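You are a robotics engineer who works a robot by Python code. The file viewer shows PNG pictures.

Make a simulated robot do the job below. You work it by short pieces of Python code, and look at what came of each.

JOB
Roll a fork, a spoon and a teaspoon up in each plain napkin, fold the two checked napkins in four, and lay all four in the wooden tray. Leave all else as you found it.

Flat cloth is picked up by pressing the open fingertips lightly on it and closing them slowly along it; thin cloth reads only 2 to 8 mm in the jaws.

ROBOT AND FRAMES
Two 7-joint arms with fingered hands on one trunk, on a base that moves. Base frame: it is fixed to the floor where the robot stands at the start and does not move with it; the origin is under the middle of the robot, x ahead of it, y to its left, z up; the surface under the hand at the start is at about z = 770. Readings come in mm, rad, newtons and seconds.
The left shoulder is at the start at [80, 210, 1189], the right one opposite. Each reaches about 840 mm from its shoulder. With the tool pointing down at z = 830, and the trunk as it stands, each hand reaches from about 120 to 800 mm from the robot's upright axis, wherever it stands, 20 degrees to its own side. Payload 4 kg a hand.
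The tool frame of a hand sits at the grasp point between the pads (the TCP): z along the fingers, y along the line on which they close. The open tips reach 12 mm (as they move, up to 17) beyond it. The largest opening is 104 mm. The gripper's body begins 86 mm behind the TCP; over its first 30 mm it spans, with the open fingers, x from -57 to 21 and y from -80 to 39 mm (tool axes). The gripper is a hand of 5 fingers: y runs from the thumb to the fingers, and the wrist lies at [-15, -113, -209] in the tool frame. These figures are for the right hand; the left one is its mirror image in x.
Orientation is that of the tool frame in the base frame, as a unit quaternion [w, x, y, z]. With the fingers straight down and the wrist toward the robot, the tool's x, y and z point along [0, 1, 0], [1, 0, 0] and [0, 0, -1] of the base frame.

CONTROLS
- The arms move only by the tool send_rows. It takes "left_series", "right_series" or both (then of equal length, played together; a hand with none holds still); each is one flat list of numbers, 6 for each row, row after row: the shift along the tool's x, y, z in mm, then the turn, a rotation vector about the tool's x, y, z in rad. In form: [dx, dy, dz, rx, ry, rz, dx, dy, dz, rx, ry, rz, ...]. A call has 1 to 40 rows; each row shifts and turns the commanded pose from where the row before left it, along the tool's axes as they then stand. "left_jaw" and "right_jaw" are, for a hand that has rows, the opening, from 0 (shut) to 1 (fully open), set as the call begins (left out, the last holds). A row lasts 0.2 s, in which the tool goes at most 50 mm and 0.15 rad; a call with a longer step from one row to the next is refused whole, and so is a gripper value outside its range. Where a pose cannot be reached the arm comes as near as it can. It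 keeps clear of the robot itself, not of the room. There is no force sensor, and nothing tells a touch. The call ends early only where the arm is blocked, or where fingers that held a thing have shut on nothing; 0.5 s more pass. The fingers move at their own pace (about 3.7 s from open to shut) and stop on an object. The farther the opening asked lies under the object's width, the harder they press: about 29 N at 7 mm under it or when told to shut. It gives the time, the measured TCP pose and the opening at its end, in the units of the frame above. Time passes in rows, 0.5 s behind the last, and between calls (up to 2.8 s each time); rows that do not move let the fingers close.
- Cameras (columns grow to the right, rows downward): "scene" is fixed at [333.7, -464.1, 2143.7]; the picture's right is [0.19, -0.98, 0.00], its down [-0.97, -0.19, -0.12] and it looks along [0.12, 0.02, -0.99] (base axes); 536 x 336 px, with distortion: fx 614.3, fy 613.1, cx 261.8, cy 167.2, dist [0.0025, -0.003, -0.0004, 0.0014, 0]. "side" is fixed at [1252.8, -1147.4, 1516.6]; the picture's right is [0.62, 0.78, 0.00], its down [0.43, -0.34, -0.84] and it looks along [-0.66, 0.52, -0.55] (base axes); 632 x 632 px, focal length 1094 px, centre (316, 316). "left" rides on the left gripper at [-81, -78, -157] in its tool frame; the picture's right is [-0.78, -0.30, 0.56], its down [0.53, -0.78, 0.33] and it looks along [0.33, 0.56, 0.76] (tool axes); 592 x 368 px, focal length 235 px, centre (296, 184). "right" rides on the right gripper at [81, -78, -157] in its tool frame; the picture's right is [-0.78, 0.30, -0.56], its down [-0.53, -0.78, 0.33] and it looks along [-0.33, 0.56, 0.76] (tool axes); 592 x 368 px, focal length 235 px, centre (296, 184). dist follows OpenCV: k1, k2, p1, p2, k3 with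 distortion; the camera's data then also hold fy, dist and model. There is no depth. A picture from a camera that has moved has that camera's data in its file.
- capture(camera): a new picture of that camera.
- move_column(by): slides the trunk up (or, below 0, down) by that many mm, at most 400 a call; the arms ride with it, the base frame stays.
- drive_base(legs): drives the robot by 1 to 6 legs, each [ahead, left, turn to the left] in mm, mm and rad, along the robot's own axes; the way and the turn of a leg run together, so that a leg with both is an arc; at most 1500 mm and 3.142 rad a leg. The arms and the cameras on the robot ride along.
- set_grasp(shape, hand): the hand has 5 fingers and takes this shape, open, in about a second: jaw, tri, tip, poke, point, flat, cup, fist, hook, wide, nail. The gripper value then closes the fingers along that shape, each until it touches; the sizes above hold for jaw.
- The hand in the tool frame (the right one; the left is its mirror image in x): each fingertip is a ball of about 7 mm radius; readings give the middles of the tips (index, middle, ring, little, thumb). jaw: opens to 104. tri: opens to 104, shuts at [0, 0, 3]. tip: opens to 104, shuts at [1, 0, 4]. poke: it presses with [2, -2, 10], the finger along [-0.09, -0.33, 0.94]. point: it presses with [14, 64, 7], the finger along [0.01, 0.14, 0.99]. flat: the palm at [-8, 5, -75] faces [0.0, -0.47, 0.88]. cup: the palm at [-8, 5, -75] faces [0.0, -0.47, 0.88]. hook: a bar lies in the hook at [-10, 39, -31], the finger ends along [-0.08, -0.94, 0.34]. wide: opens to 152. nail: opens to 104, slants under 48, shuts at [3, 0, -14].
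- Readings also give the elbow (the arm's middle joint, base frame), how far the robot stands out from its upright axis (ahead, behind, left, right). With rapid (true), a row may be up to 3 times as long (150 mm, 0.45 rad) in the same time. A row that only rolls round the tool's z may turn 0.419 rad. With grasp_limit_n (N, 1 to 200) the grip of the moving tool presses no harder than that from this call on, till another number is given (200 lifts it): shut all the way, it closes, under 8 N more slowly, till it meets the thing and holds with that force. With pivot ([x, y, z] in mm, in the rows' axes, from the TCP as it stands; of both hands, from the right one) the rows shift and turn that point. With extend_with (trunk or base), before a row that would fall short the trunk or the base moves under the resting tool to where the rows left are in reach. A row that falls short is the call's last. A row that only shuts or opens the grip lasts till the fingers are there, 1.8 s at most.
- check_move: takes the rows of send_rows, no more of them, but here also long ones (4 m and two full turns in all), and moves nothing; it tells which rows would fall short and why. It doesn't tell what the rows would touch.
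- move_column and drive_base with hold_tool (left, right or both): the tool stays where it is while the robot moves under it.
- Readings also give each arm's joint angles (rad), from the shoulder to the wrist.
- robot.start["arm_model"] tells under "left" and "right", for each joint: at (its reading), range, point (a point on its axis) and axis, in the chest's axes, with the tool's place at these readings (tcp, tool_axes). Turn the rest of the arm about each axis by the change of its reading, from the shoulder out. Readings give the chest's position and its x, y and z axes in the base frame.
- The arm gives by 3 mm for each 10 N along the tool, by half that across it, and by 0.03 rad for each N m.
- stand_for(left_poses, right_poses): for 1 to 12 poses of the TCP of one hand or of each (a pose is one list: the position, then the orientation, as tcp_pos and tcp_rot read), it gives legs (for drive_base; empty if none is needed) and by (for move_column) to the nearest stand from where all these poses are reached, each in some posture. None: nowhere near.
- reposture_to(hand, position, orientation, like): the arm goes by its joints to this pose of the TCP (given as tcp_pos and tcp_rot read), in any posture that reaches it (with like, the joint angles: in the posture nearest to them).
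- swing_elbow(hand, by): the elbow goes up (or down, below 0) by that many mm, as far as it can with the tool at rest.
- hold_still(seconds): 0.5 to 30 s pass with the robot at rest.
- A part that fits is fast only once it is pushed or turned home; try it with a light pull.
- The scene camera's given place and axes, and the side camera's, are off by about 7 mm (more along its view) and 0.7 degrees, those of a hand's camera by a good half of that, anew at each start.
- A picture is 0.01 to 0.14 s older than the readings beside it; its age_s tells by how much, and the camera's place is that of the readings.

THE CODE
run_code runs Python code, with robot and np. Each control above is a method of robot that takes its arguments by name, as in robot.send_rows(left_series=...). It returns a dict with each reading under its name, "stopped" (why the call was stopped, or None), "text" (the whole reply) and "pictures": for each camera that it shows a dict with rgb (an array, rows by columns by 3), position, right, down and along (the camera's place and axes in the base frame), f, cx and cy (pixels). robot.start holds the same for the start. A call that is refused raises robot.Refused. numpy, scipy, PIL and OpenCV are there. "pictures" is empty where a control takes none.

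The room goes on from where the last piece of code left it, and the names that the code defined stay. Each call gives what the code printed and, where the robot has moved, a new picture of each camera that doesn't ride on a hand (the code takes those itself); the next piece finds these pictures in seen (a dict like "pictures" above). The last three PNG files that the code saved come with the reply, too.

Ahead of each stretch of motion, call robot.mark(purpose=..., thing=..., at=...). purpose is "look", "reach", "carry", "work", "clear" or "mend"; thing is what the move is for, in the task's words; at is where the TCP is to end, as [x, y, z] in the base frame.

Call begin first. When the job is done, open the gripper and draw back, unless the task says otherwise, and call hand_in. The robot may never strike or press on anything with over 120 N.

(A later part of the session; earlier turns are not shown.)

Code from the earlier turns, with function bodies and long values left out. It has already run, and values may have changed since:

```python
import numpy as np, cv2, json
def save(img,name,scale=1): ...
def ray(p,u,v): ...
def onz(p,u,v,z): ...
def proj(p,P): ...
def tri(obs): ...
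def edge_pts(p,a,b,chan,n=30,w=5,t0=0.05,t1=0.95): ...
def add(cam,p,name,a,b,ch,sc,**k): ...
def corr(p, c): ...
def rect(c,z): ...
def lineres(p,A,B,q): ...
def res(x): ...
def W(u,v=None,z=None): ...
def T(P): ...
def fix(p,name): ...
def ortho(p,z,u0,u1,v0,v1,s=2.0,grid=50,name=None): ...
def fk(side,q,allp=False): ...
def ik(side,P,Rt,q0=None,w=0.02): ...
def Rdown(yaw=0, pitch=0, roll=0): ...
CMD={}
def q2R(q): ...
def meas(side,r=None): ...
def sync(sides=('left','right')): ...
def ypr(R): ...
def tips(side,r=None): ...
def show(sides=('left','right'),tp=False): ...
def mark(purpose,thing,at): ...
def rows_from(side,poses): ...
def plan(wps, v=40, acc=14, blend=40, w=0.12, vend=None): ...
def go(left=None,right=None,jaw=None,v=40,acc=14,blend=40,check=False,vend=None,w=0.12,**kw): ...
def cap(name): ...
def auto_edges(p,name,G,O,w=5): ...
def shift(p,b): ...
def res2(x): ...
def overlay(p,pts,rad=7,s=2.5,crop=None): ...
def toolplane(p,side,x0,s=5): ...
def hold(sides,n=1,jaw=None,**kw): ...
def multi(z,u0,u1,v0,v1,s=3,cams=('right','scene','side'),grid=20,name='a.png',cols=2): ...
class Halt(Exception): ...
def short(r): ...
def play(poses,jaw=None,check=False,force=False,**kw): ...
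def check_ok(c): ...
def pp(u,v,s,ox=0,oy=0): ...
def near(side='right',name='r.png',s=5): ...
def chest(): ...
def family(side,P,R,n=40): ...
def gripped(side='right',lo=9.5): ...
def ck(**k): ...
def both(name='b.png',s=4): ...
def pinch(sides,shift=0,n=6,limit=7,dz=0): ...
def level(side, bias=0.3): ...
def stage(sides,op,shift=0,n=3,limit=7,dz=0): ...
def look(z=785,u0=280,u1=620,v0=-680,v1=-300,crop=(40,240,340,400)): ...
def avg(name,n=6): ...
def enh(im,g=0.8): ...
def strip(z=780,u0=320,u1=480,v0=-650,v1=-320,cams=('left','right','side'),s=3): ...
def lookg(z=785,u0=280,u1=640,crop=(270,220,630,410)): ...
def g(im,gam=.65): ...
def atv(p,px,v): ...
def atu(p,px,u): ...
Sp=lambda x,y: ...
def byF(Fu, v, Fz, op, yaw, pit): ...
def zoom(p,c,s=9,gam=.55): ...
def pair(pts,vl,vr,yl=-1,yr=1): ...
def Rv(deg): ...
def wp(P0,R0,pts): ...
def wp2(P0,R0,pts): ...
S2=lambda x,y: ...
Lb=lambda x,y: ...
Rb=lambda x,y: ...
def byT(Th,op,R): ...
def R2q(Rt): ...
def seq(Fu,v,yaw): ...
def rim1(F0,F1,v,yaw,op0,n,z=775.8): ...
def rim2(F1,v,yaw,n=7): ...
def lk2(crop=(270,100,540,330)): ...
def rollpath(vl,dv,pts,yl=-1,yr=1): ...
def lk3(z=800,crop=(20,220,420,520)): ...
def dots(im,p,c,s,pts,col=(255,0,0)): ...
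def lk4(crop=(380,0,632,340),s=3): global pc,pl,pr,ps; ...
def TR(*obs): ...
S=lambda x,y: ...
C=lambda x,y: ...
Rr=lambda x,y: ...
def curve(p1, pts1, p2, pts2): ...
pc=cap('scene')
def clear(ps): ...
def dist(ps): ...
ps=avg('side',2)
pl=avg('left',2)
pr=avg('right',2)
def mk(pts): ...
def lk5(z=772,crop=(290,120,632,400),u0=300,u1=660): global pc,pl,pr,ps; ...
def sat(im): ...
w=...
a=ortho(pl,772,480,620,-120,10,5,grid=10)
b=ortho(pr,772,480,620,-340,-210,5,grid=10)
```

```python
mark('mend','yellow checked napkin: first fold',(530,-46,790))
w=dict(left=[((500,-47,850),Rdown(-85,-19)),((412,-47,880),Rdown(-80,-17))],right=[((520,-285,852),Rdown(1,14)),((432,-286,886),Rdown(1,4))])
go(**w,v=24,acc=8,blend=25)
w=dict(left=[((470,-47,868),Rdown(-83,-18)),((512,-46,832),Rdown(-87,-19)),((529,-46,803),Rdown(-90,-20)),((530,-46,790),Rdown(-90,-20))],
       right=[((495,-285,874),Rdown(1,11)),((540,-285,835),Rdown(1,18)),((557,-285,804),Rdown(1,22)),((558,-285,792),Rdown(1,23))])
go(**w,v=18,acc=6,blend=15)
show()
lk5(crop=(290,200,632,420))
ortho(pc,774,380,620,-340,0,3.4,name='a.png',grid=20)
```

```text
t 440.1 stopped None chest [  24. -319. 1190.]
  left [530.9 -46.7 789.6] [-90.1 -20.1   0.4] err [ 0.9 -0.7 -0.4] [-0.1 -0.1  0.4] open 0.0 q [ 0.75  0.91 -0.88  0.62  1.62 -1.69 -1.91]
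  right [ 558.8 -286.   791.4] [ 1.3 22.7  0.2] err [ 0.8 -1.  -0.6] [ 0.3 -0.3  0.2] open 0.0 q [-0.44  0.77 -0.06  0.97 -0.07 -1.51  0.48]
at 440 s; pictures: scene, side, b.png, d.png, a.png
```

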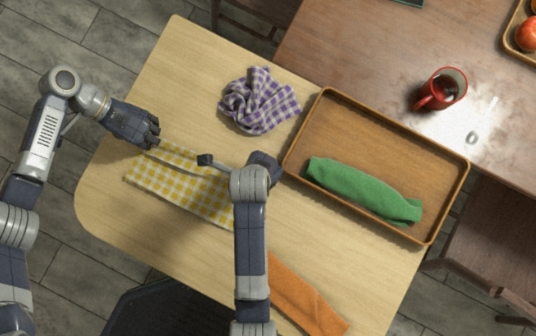

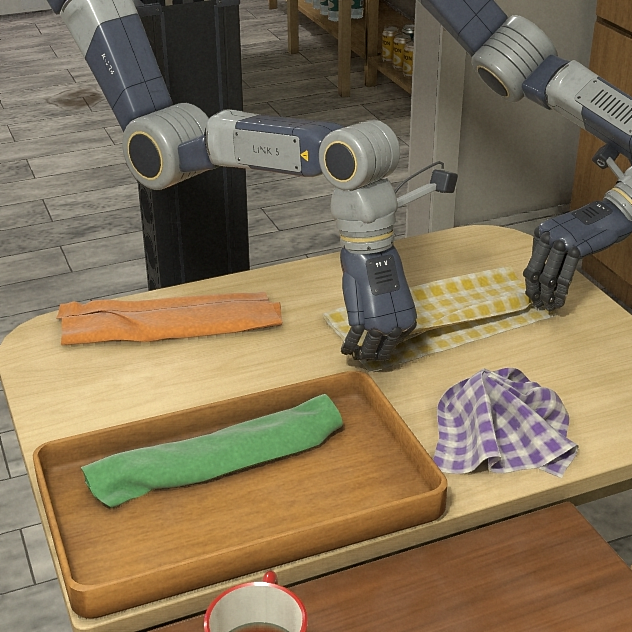

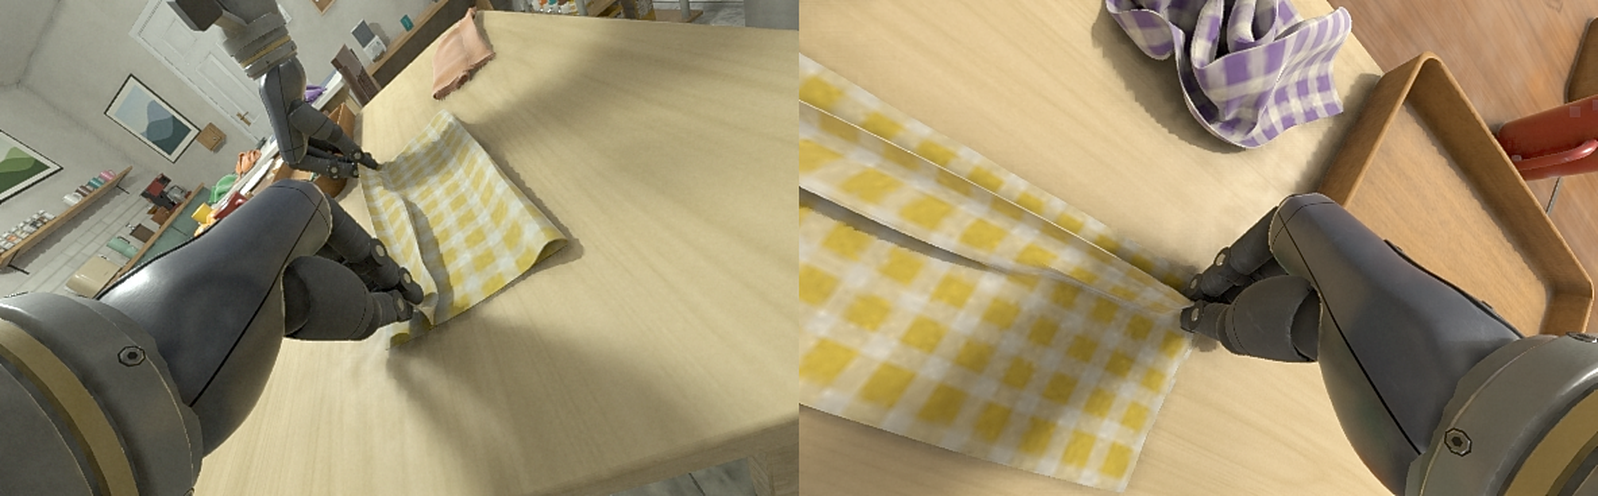

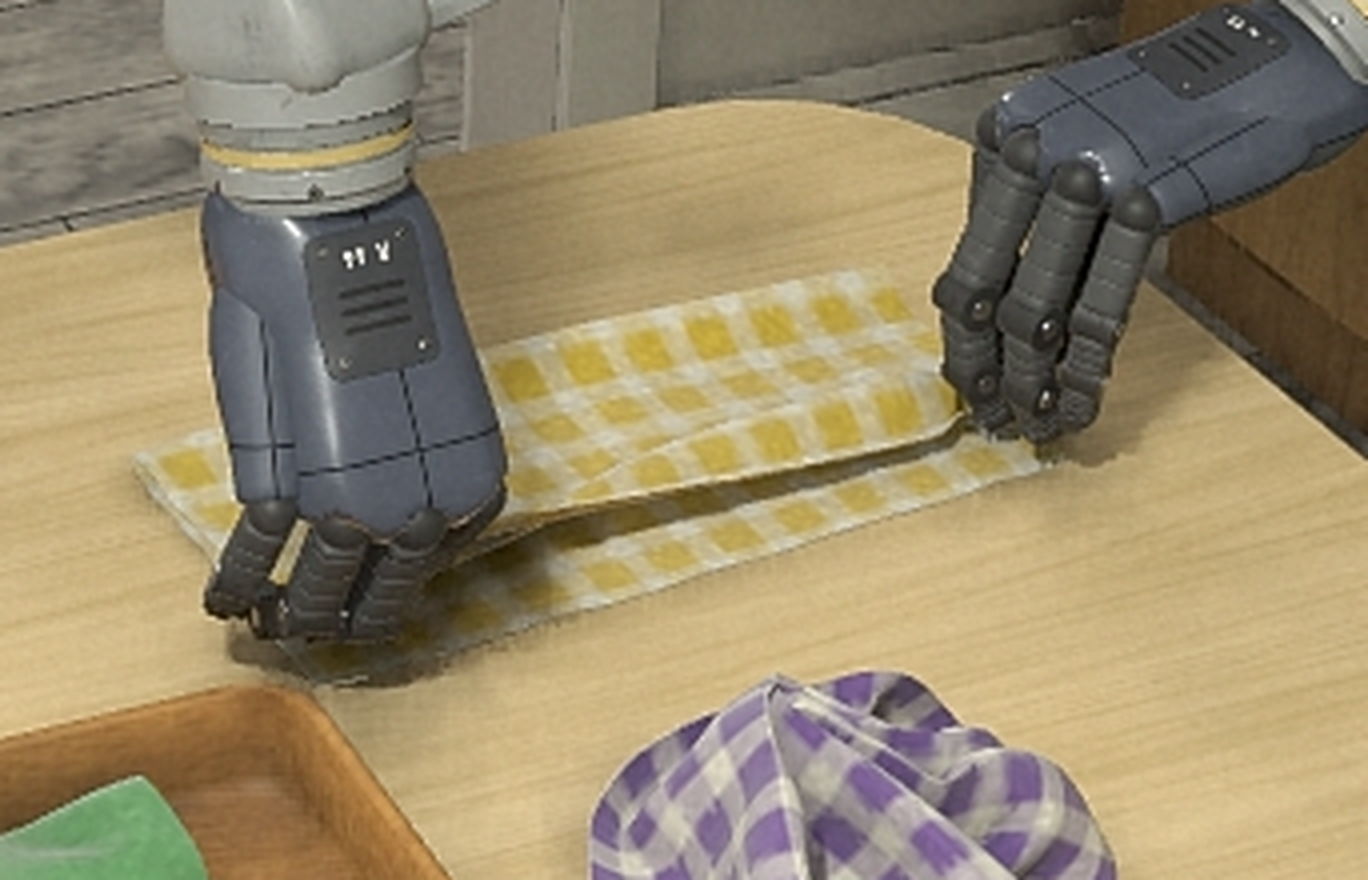

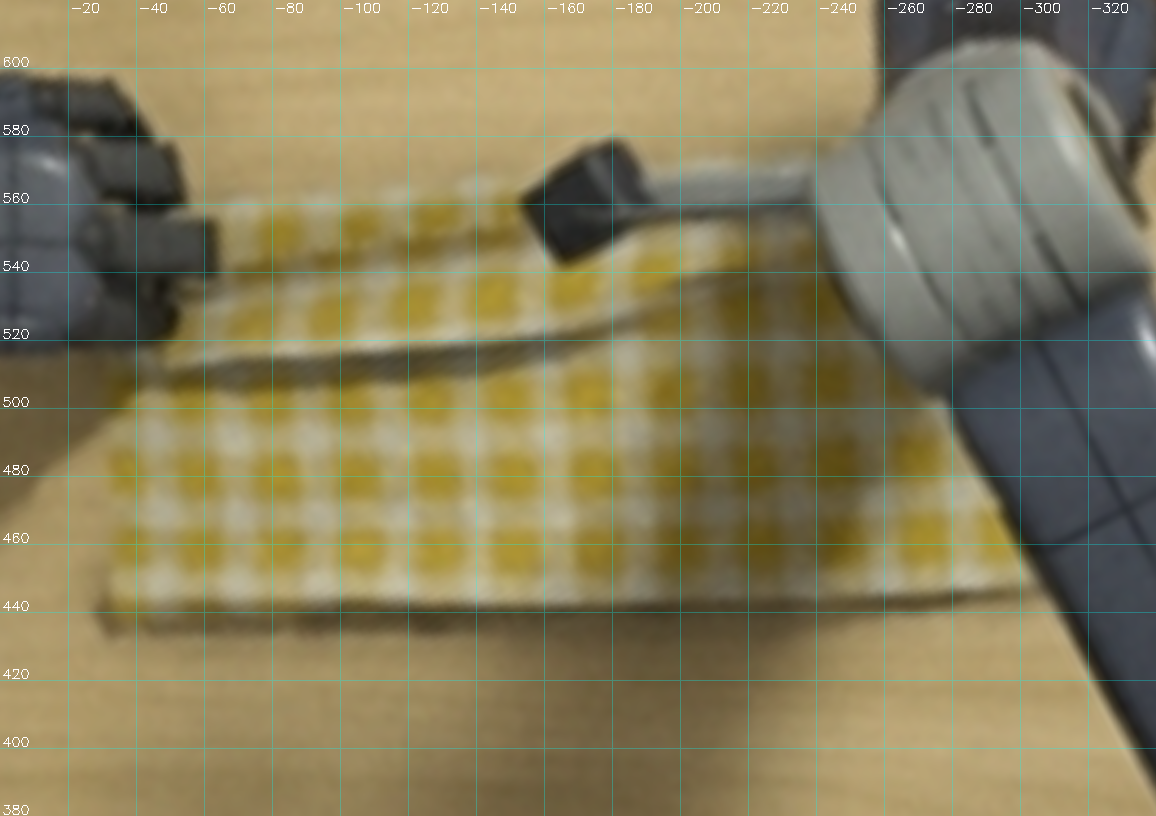

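```python
go(left=[((546,-44,791),Rdown(-90,-20))],right=[((560,-285.5,792),Rdown(1,23))],v=7,acc=5)
pl=cap('left');pr=cap('right');A_=np.hstack([g(pl['rgb'],.8),g(pr['rgb'],.8)])
mark('clear','yellow checked napkin',(552,-36,825))
dl=[(0.5,1,0),(2,3,2),(4,6,7),(6,9,17),(6,10,32)];dr=[(0.5,0,0),(1.5,0,2),(3,0,8),(3,0,20),(0,0,36)]
play({'left':[(CMD['left'][0]+np.array(d),CMD['left'][1]) for d in dl],'right':[(CMD['right'][0]+np.array(d),CMD['right'][1]) for d in dr]},jaw={'left':24,'right':22},grasp_limit_n=200)
show()
lk5(crop=(290,200,632,420))
ortho(pc,774,380,620,-340,0,3.4,name='a.png',grid=20)
```

```text
t 442.9 stopped None chest [  24. -319. 1190.]
  left [552.8 -34.8 823.2] [-90.1 -20.2   0.3] err [ 0.8 -0.8  0.2] [-0.1 -0.2  0.3] open 24.2 q [ 0.71  1.02 -0.88  0.52  1.68 -1.72 -1.9 ]
  right [ 561.1 -286.3  827.9] [ 1.1 23.  -0.1] err [ 1.1 -0.8 -0.1] [ 0.1  0.  -0.1] open 22.4 q [-0.44  0.82 -0.06  1.01 -0.07 -1.61  0.47]
at 443 s; pictures: scene, side, b.png, d.png, a.png
```

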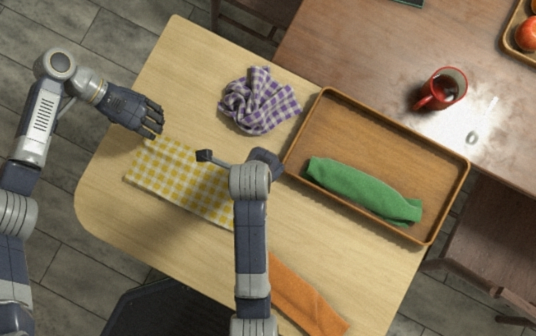

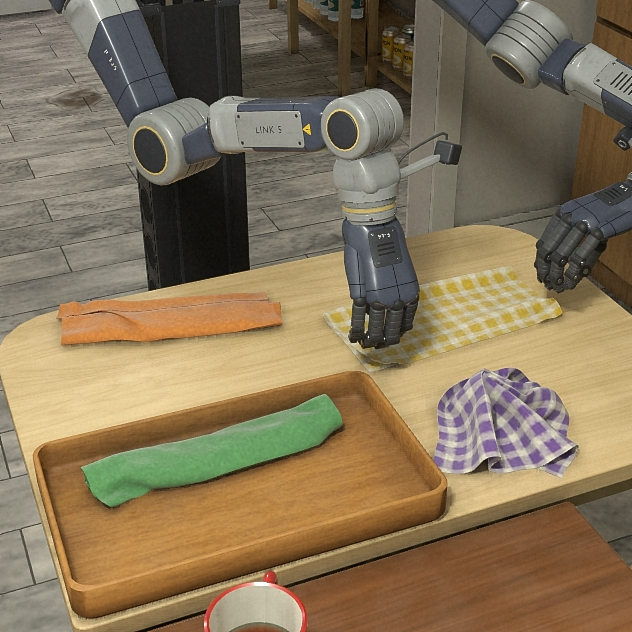

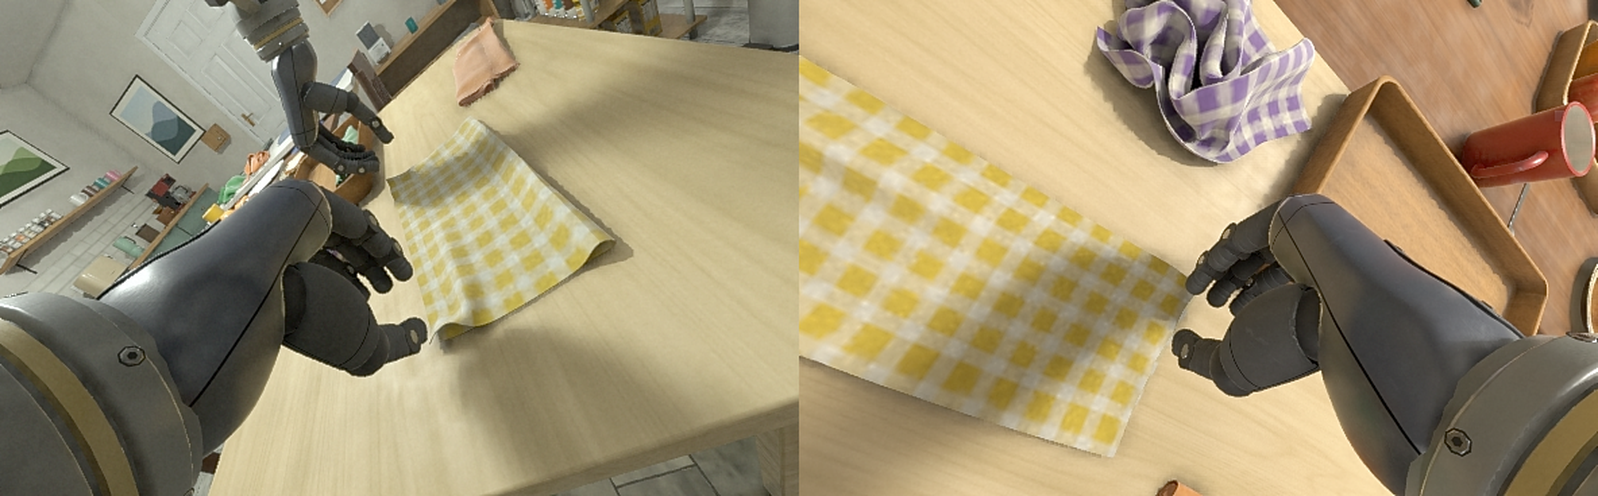

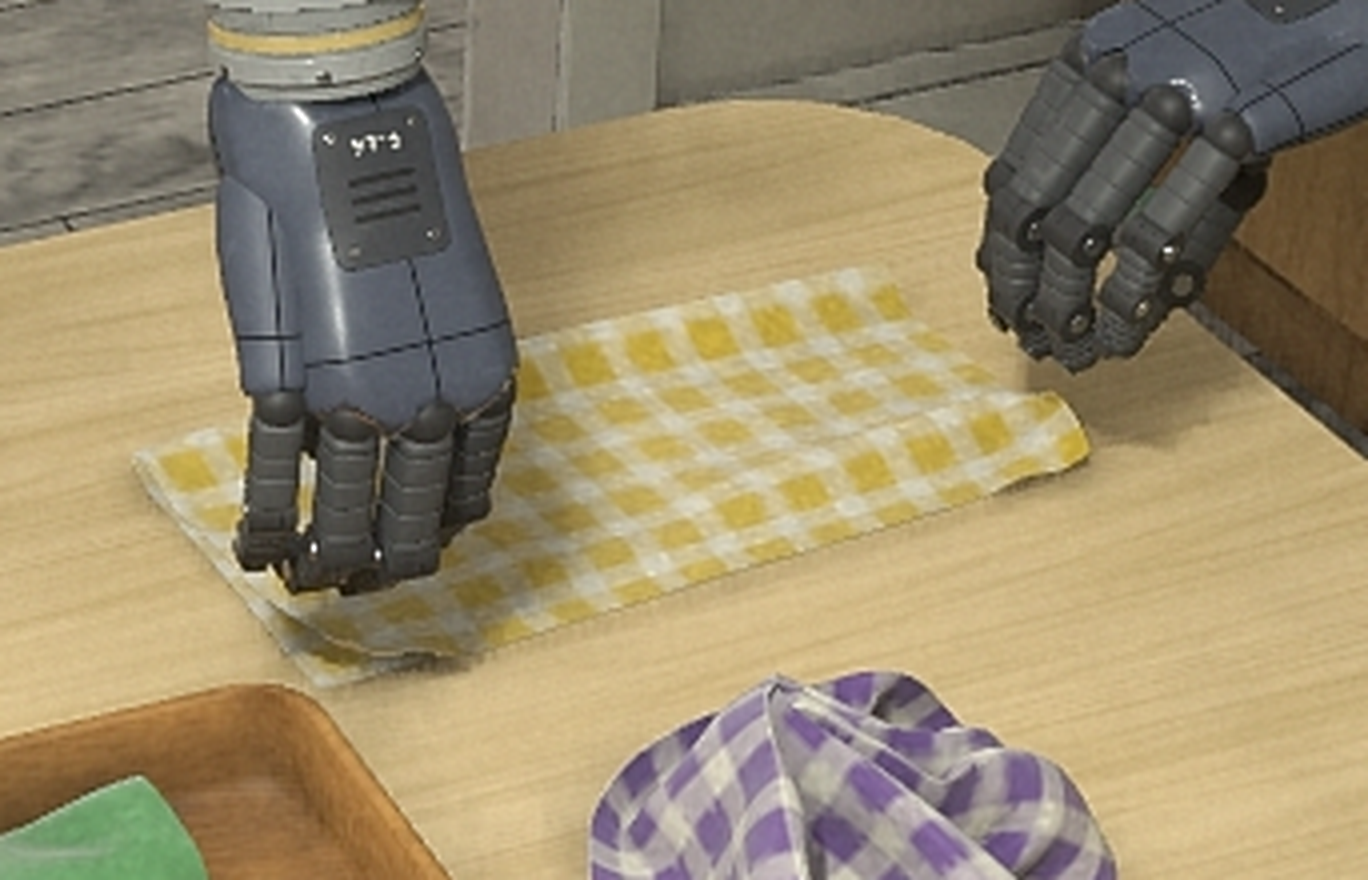

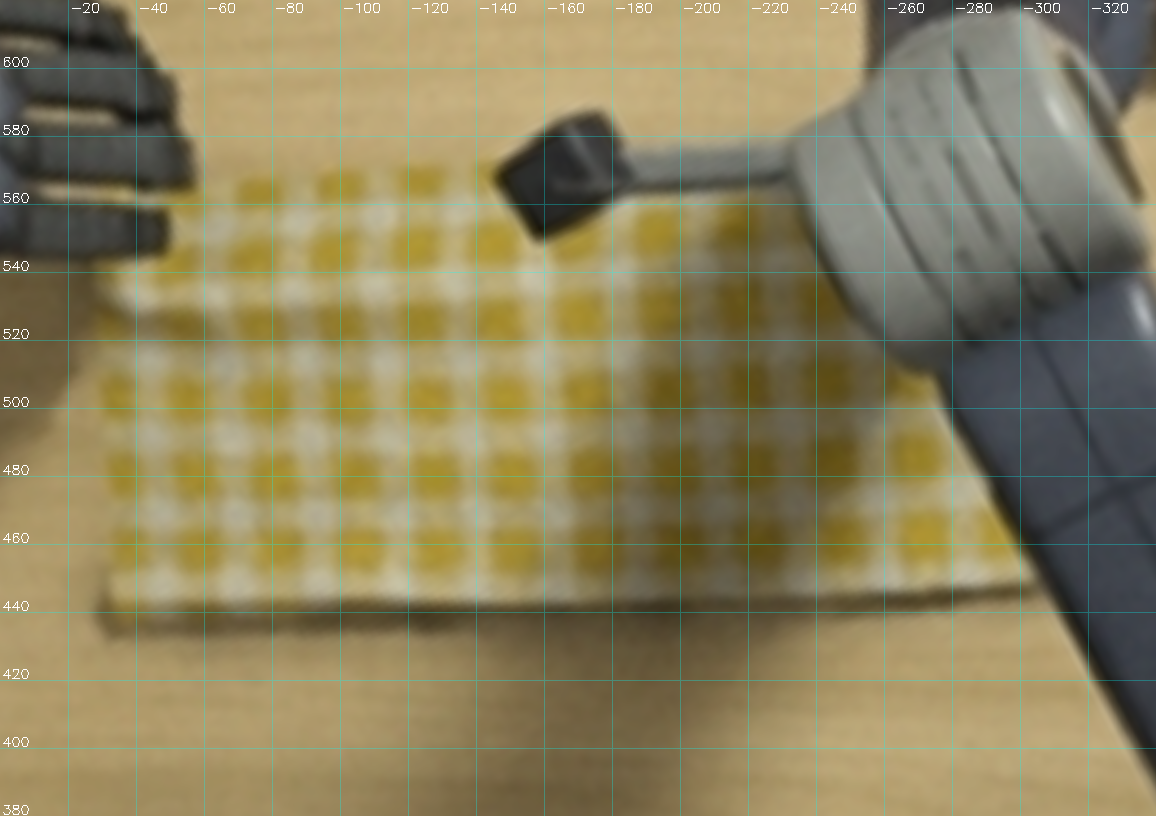

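```python
Rc=Rdown(92,-1.5)
mark('reach','yellow checked napkin, middle line',(508,-166.5,781))
w=dict(left=[((575,-10,860),Rdown(-70,-20)),((600,15,880),Rdown(-50,-20)),((600,15,880),Rdown(-50,-20))],
       right=[((540,-235,850),Rdown(45,10)),((508,-166.5,815),Rc),((508,-166.5,800),Rc)])
print(ck(**w,v=30,w=0.13,blend=20),clear(plan(w,30,14,20,0.13,None)))
go(**w,v=30,w=0.13,blend=20,jaw={'right':44})
show(tp=True)
pc=avg('scene',3);pr=avg('right',2)
ortho(pc,774,380,620,-340,0,3.4,name='a.png',grid=20)
save(ortho(pr,774,400,620,-340,0,3.4,grid=20),'b.png')
```

```text
(15, ['every row is in reach']) [158. 162. 168. 177. 177. 172. 168. 162. 157. 150. 145. 141. 138. 137. 136.]
t 446.3 stopped None chest [  24. -319. 1189.]
  left [601.   14.5 879.4] [-49.9 -20.3  -0.2] err [ 1.  -0.5 -0.6] [ 0.1 -0.3 -0.2] open 24.2 q [ 0.98  0.88 -0.83  1.03  1.54 -1.31 -1.25]
    tool tips [[-5.9, 19.5, 3.8], [11.2, 20.0, 3.8], [28.3, 18.8, 0.0], [43.8, 20.4, -12.1], [0.3, -19.7, 2.6]]
    tips [[609.0, -4.3, 882.6], [622.4, 6.3, 882.8], [634.0, 19.2, 885.9], [644.1, 31.2, 897.7], [589.9, 28.1, 870.1]]
  right [ 508.8 -167.3  799.6] [92.  -1.4 -0.1] err [ 0.8 -0.8 -0.4] [ 0.   0.1 -0.1] open 42.6 q [-0.44  0.76 -0.17  0.92  0.7  -1.32 -1.08]
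    tool tips [[5.9, 28.7, 4.1], [-11.4, 28.4, 4.4], [-28.4, 29.3, -0.1], [-42.7, 31.6, -12.1], [-0.5, -30.0, 2.9]]
    tips [[501.9, -138.7, 796.2], [519.2, -138.4, 795.9], [536.1, -137.0, 800.4], [550.3, -134.6, 812.5], [510.3, -197.2, 796.0]]
at 446 s; pictures: scene, side, a.png, b.png
```

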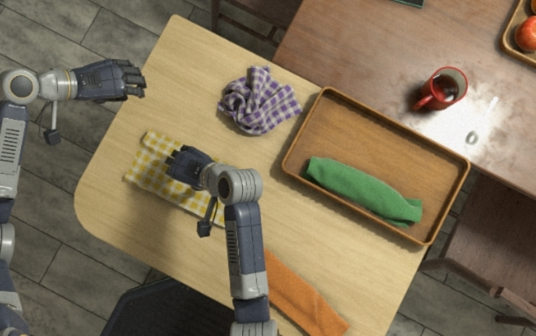

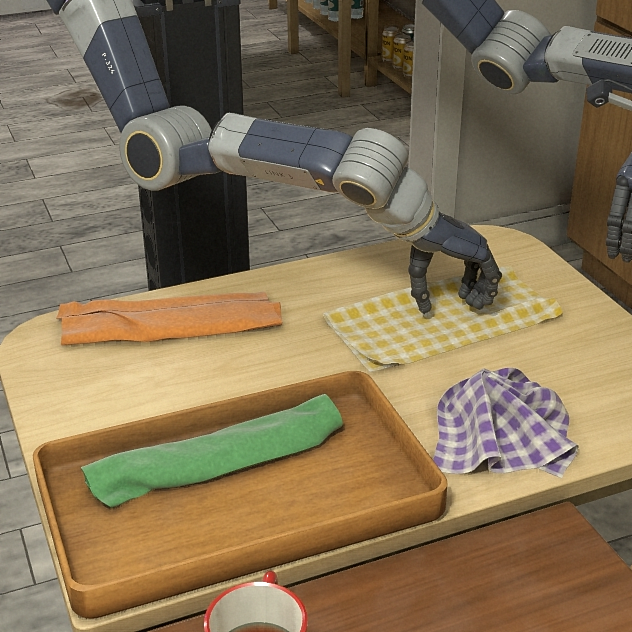

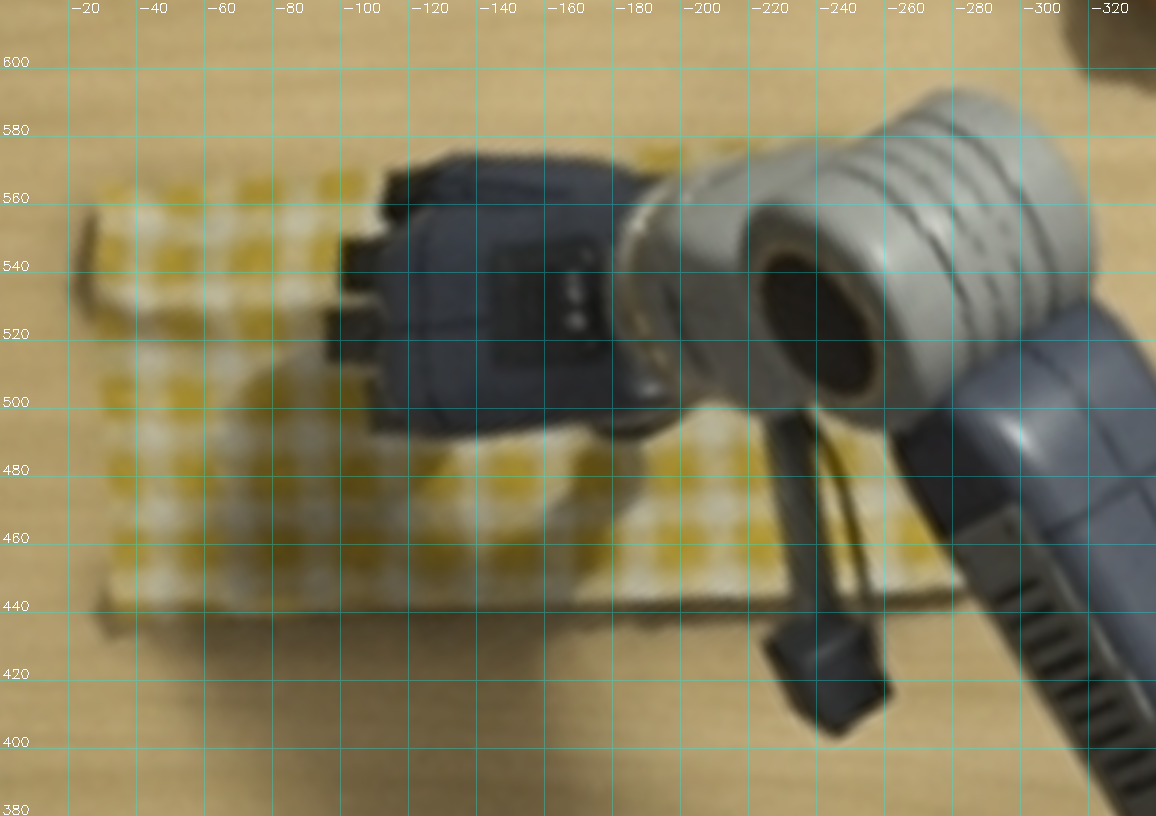

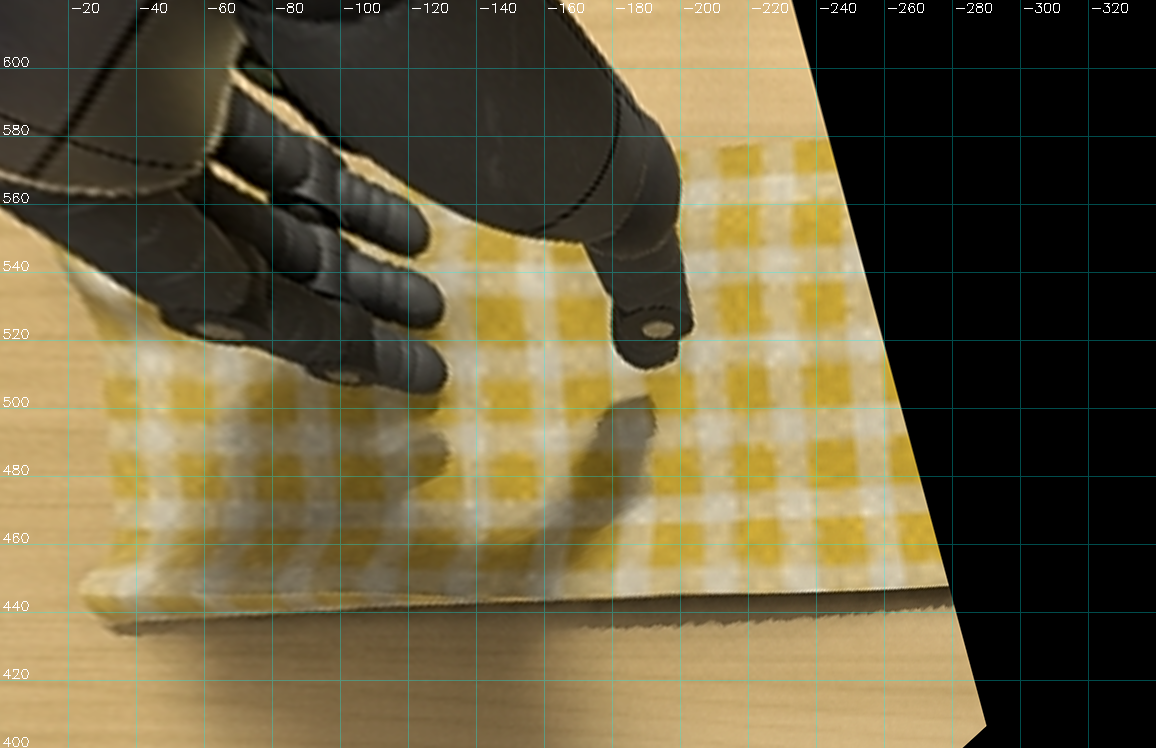

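```python
go(right=[((507.5,-165,781),Rc)],v=10,acc=6)
show(['right'],tp=True)
mark('work','yellow checked napkin: second fold',(508,-165,930))
play({'right':[(np.array([507.5,-165,781+0.15*k]),Rc) for k in range(1,9)]},jaw={'right':0},grasp_limit_n=7)
show(['right'],tp=True)
pr=cap('right');ps=cap('side');pl=cap('left')
save(np.hstack([g(pl['rgb'],.8),g(pr['rgb'],.8)]),'b.png',1.35)
save(zoom(ps,(310,240,590,390),5,.9),'d.png')
```

```text
t 447.3 stopped None chest [  23. -319. 1189.]
  right [ 508.7 -164.9  783.4] [91.9 -1.4 -0.2] err [1.2 0.1 2.4] [-0.1  0.1 -0.2] open 43.3 q [-0.44  0.76 -0.17  0.87  0.7  -1.27 -1.1 ]
    tool tips [[5.9, 28.7, 4.1], [-11.4, 28.4, 4.4], [-28.4, 29.3, -0.1], [-42.7, 31.6, -12.1], [-0.5, -30.0, 2.9]]
    tips [[501.9, -136.3, 780.0], [519.2, -136.1, 779.7], [536.1, -134.7, 784.3], [550.3, -132.3, 796.4], [510.2, -194.8, 779.8]]
t 450.8 stopped None chest [  23. -319. 1189.]
  right [ 509.3 -164.9  784.1] [91.9 -1.6 -0.1] err [1.8 0.1 1.9] [-0.1 -0.1 -0.1] open 0.0 q [-0.44  0.76 -0.17  0.87  0.7  -1.28 -1.11]
    tool tips [[5.3, -0.4, 3.0], [-10.6, 2.6, 5.6], [-28.1, -0.9, 0.2], [-42.8, 1.5, -12.2], [-0.8, -7.7, 2.7]]
    tips [[504.0, -165.4, 781.1], [519.8, -161.8, 778.6], [537.4, -164.9, 783.9], [552.0, -162.4, 796.4], [510.4, -172.5, 781.2]]
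at 451 s; pictures: scene, side, b.png, d.png
```

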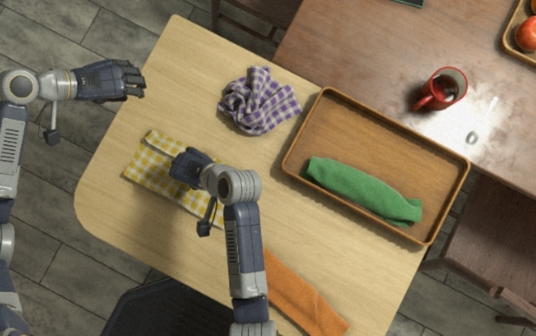

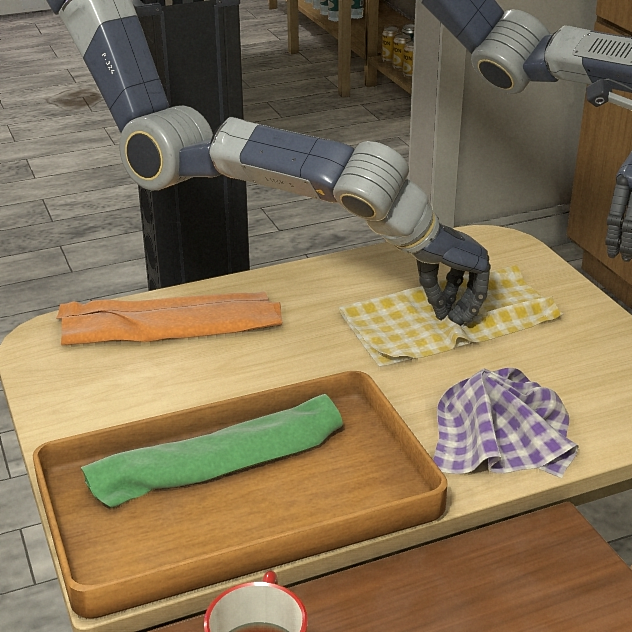

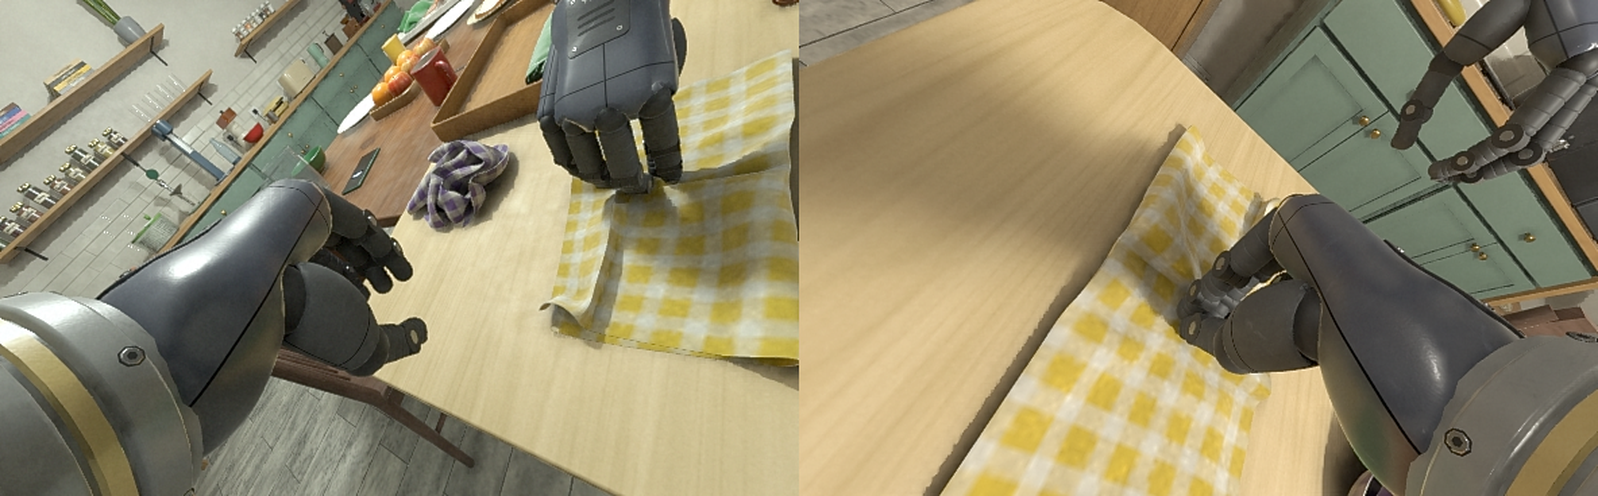

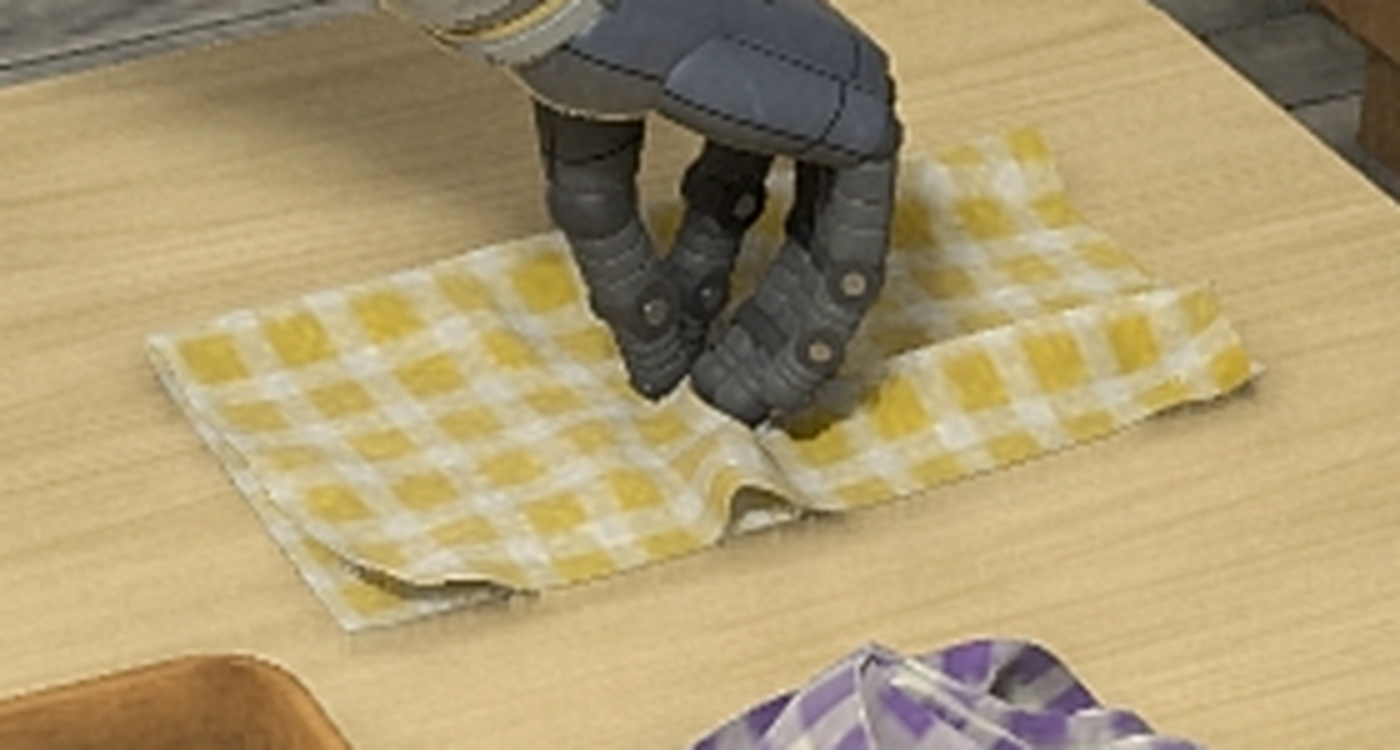

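```python
pr=avg('right',3);ps=avg('side',3);pl=avg('left',3)
save(np.hstack([zoom(pr,(240,170,350,280),7,.6),zoom(pl,(420,80,530,190),7,.6)]),'b.png')
save(zoom(ps,(420,280,500,360),12,.7),'d.png')
ortho(avg('scene',3),774,380,620,-340,0,3.4,name='a.png',grid=20)
```

```text
at 451 s; pictures: b.png, d.png, a.png
```

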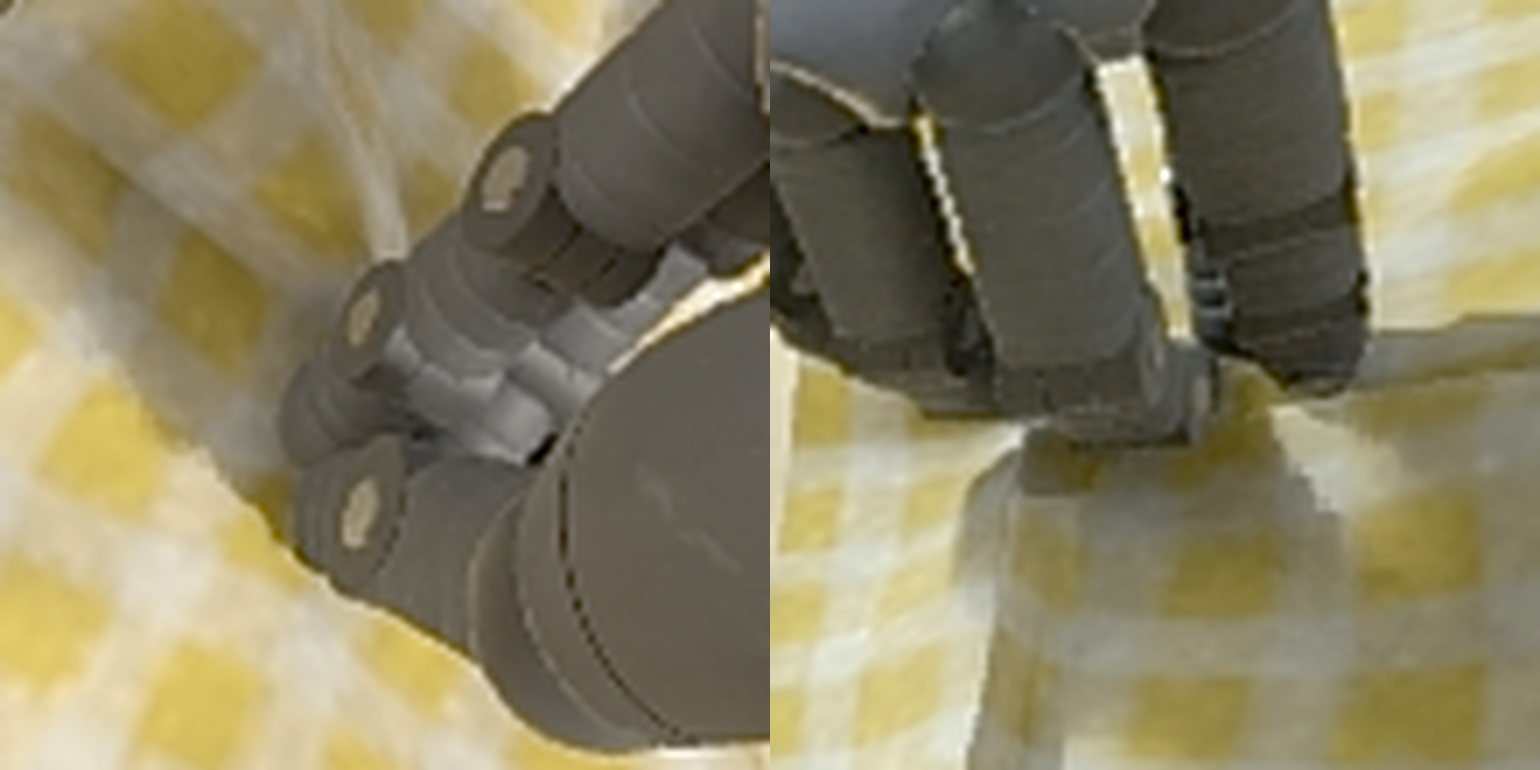

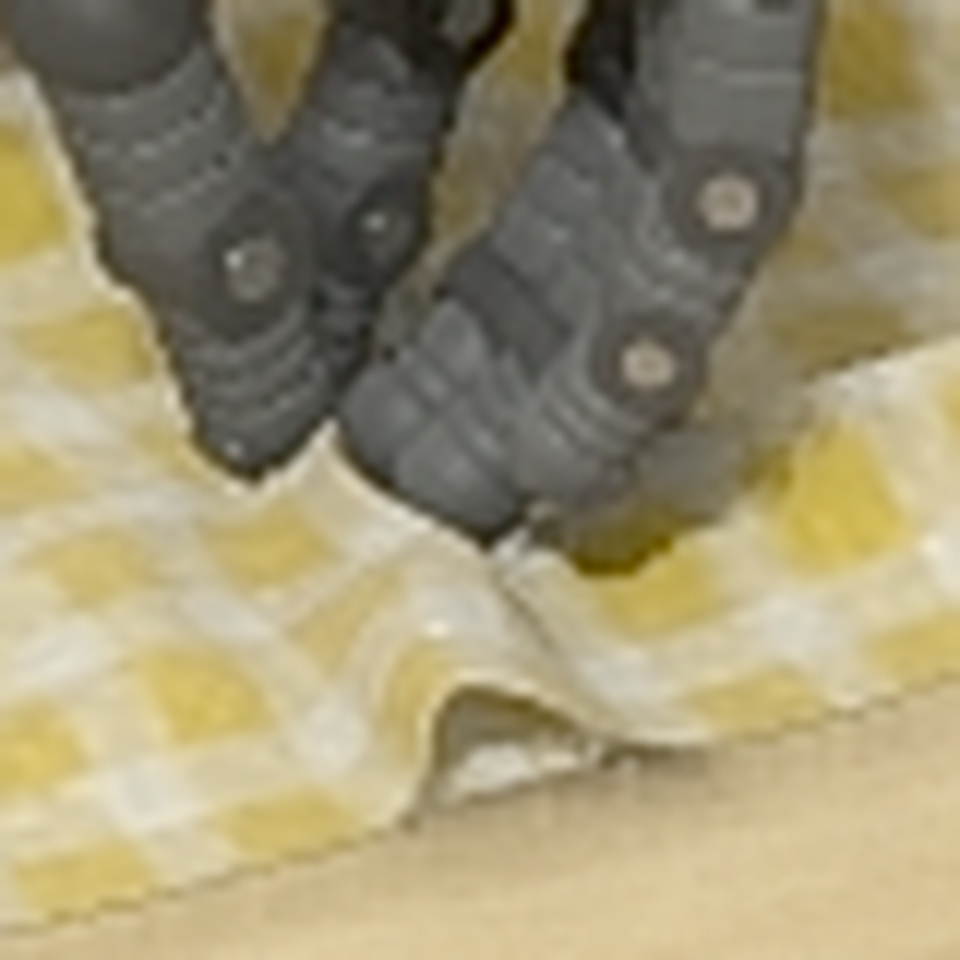

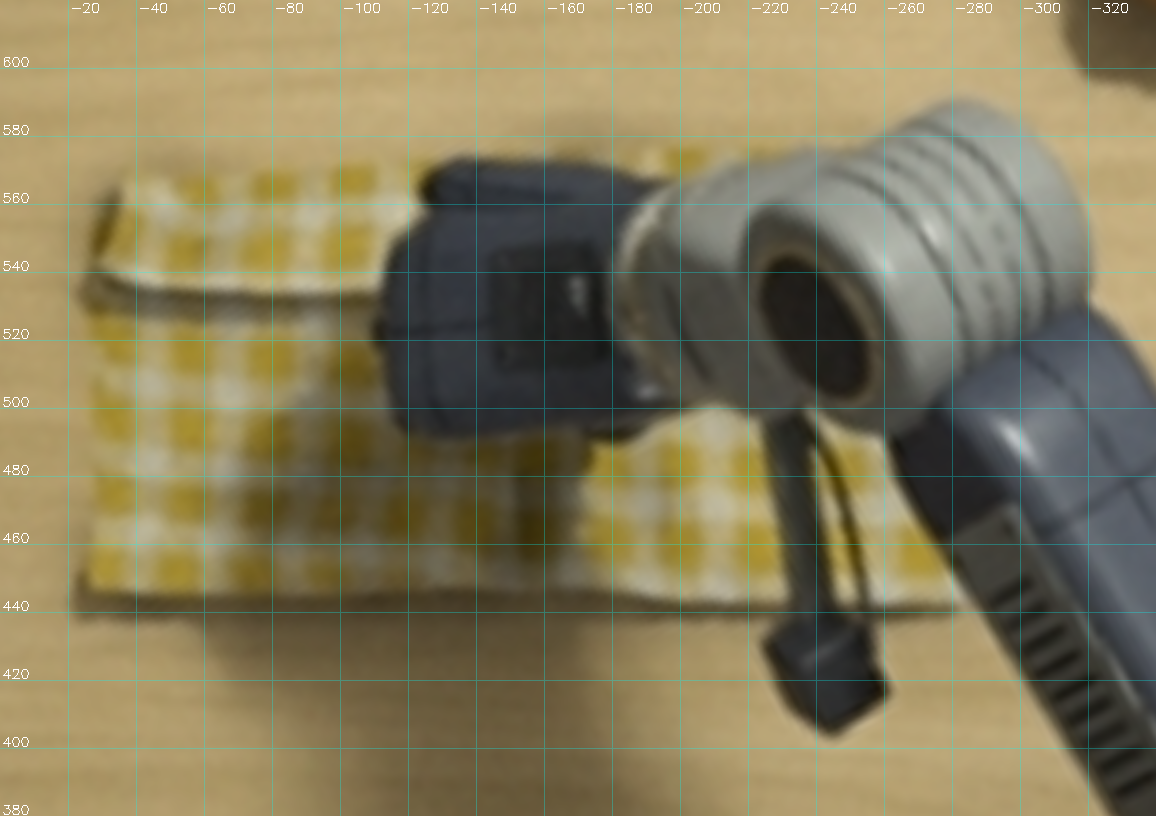

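```python
mark('mend','yellow checked napkin, middle line',(508,-160,781))
play({'right':[(np.array([507.5,-163,z]),Rdown(90,-0.5)) for z in (786,794,801,804,804,804,804,804,804,804)]},jaw={'right':100},grasp_limit_n=200)
show(['right'],tp=True)
pr=avg('right',2);ps=cap('side');pl=cap('left')
save(np.hstack([g(pl['rgb'],.8),g(pr['rgb'],.8)]),'b.png',1.35)
save(zoom(ps,(310,240,590,390),5,.9),'d.png')
ortho(avg('scene',3),774,380,620,-340,0,3.4,name='a.png',grid=20)
```

```text
t 452.9 stopped None chest [  23. -319. 1189.]
  right [ 508.7 -163.6  802.9] [90.1 -0.7 -0.2] err [ 1.2 -0.6 -1.1] [ 0.1 -0.2 -0.2] open 97.9 q [-0.45  0.76 -0.18  0.93  0.67 -1.31 -1.02]
    tool tips [[5.3, 54.9, 4.0], [-11.4, 56.8, 4.0], [-28.8, 57.3, 1.4], [-41.7, 53.2, -17.6], [0.1, -57.9, 2.5]]
    tips [[503.3, -108.6, 799.6], [520.0, -106.7, 799.7], [537.4, -106.2, 802.4], [550.2, -110.5, 821.4], [508.7, -221.4, 799.7]]
at 453 s; pictures: scene, side, b.png, d.png, a.png
```

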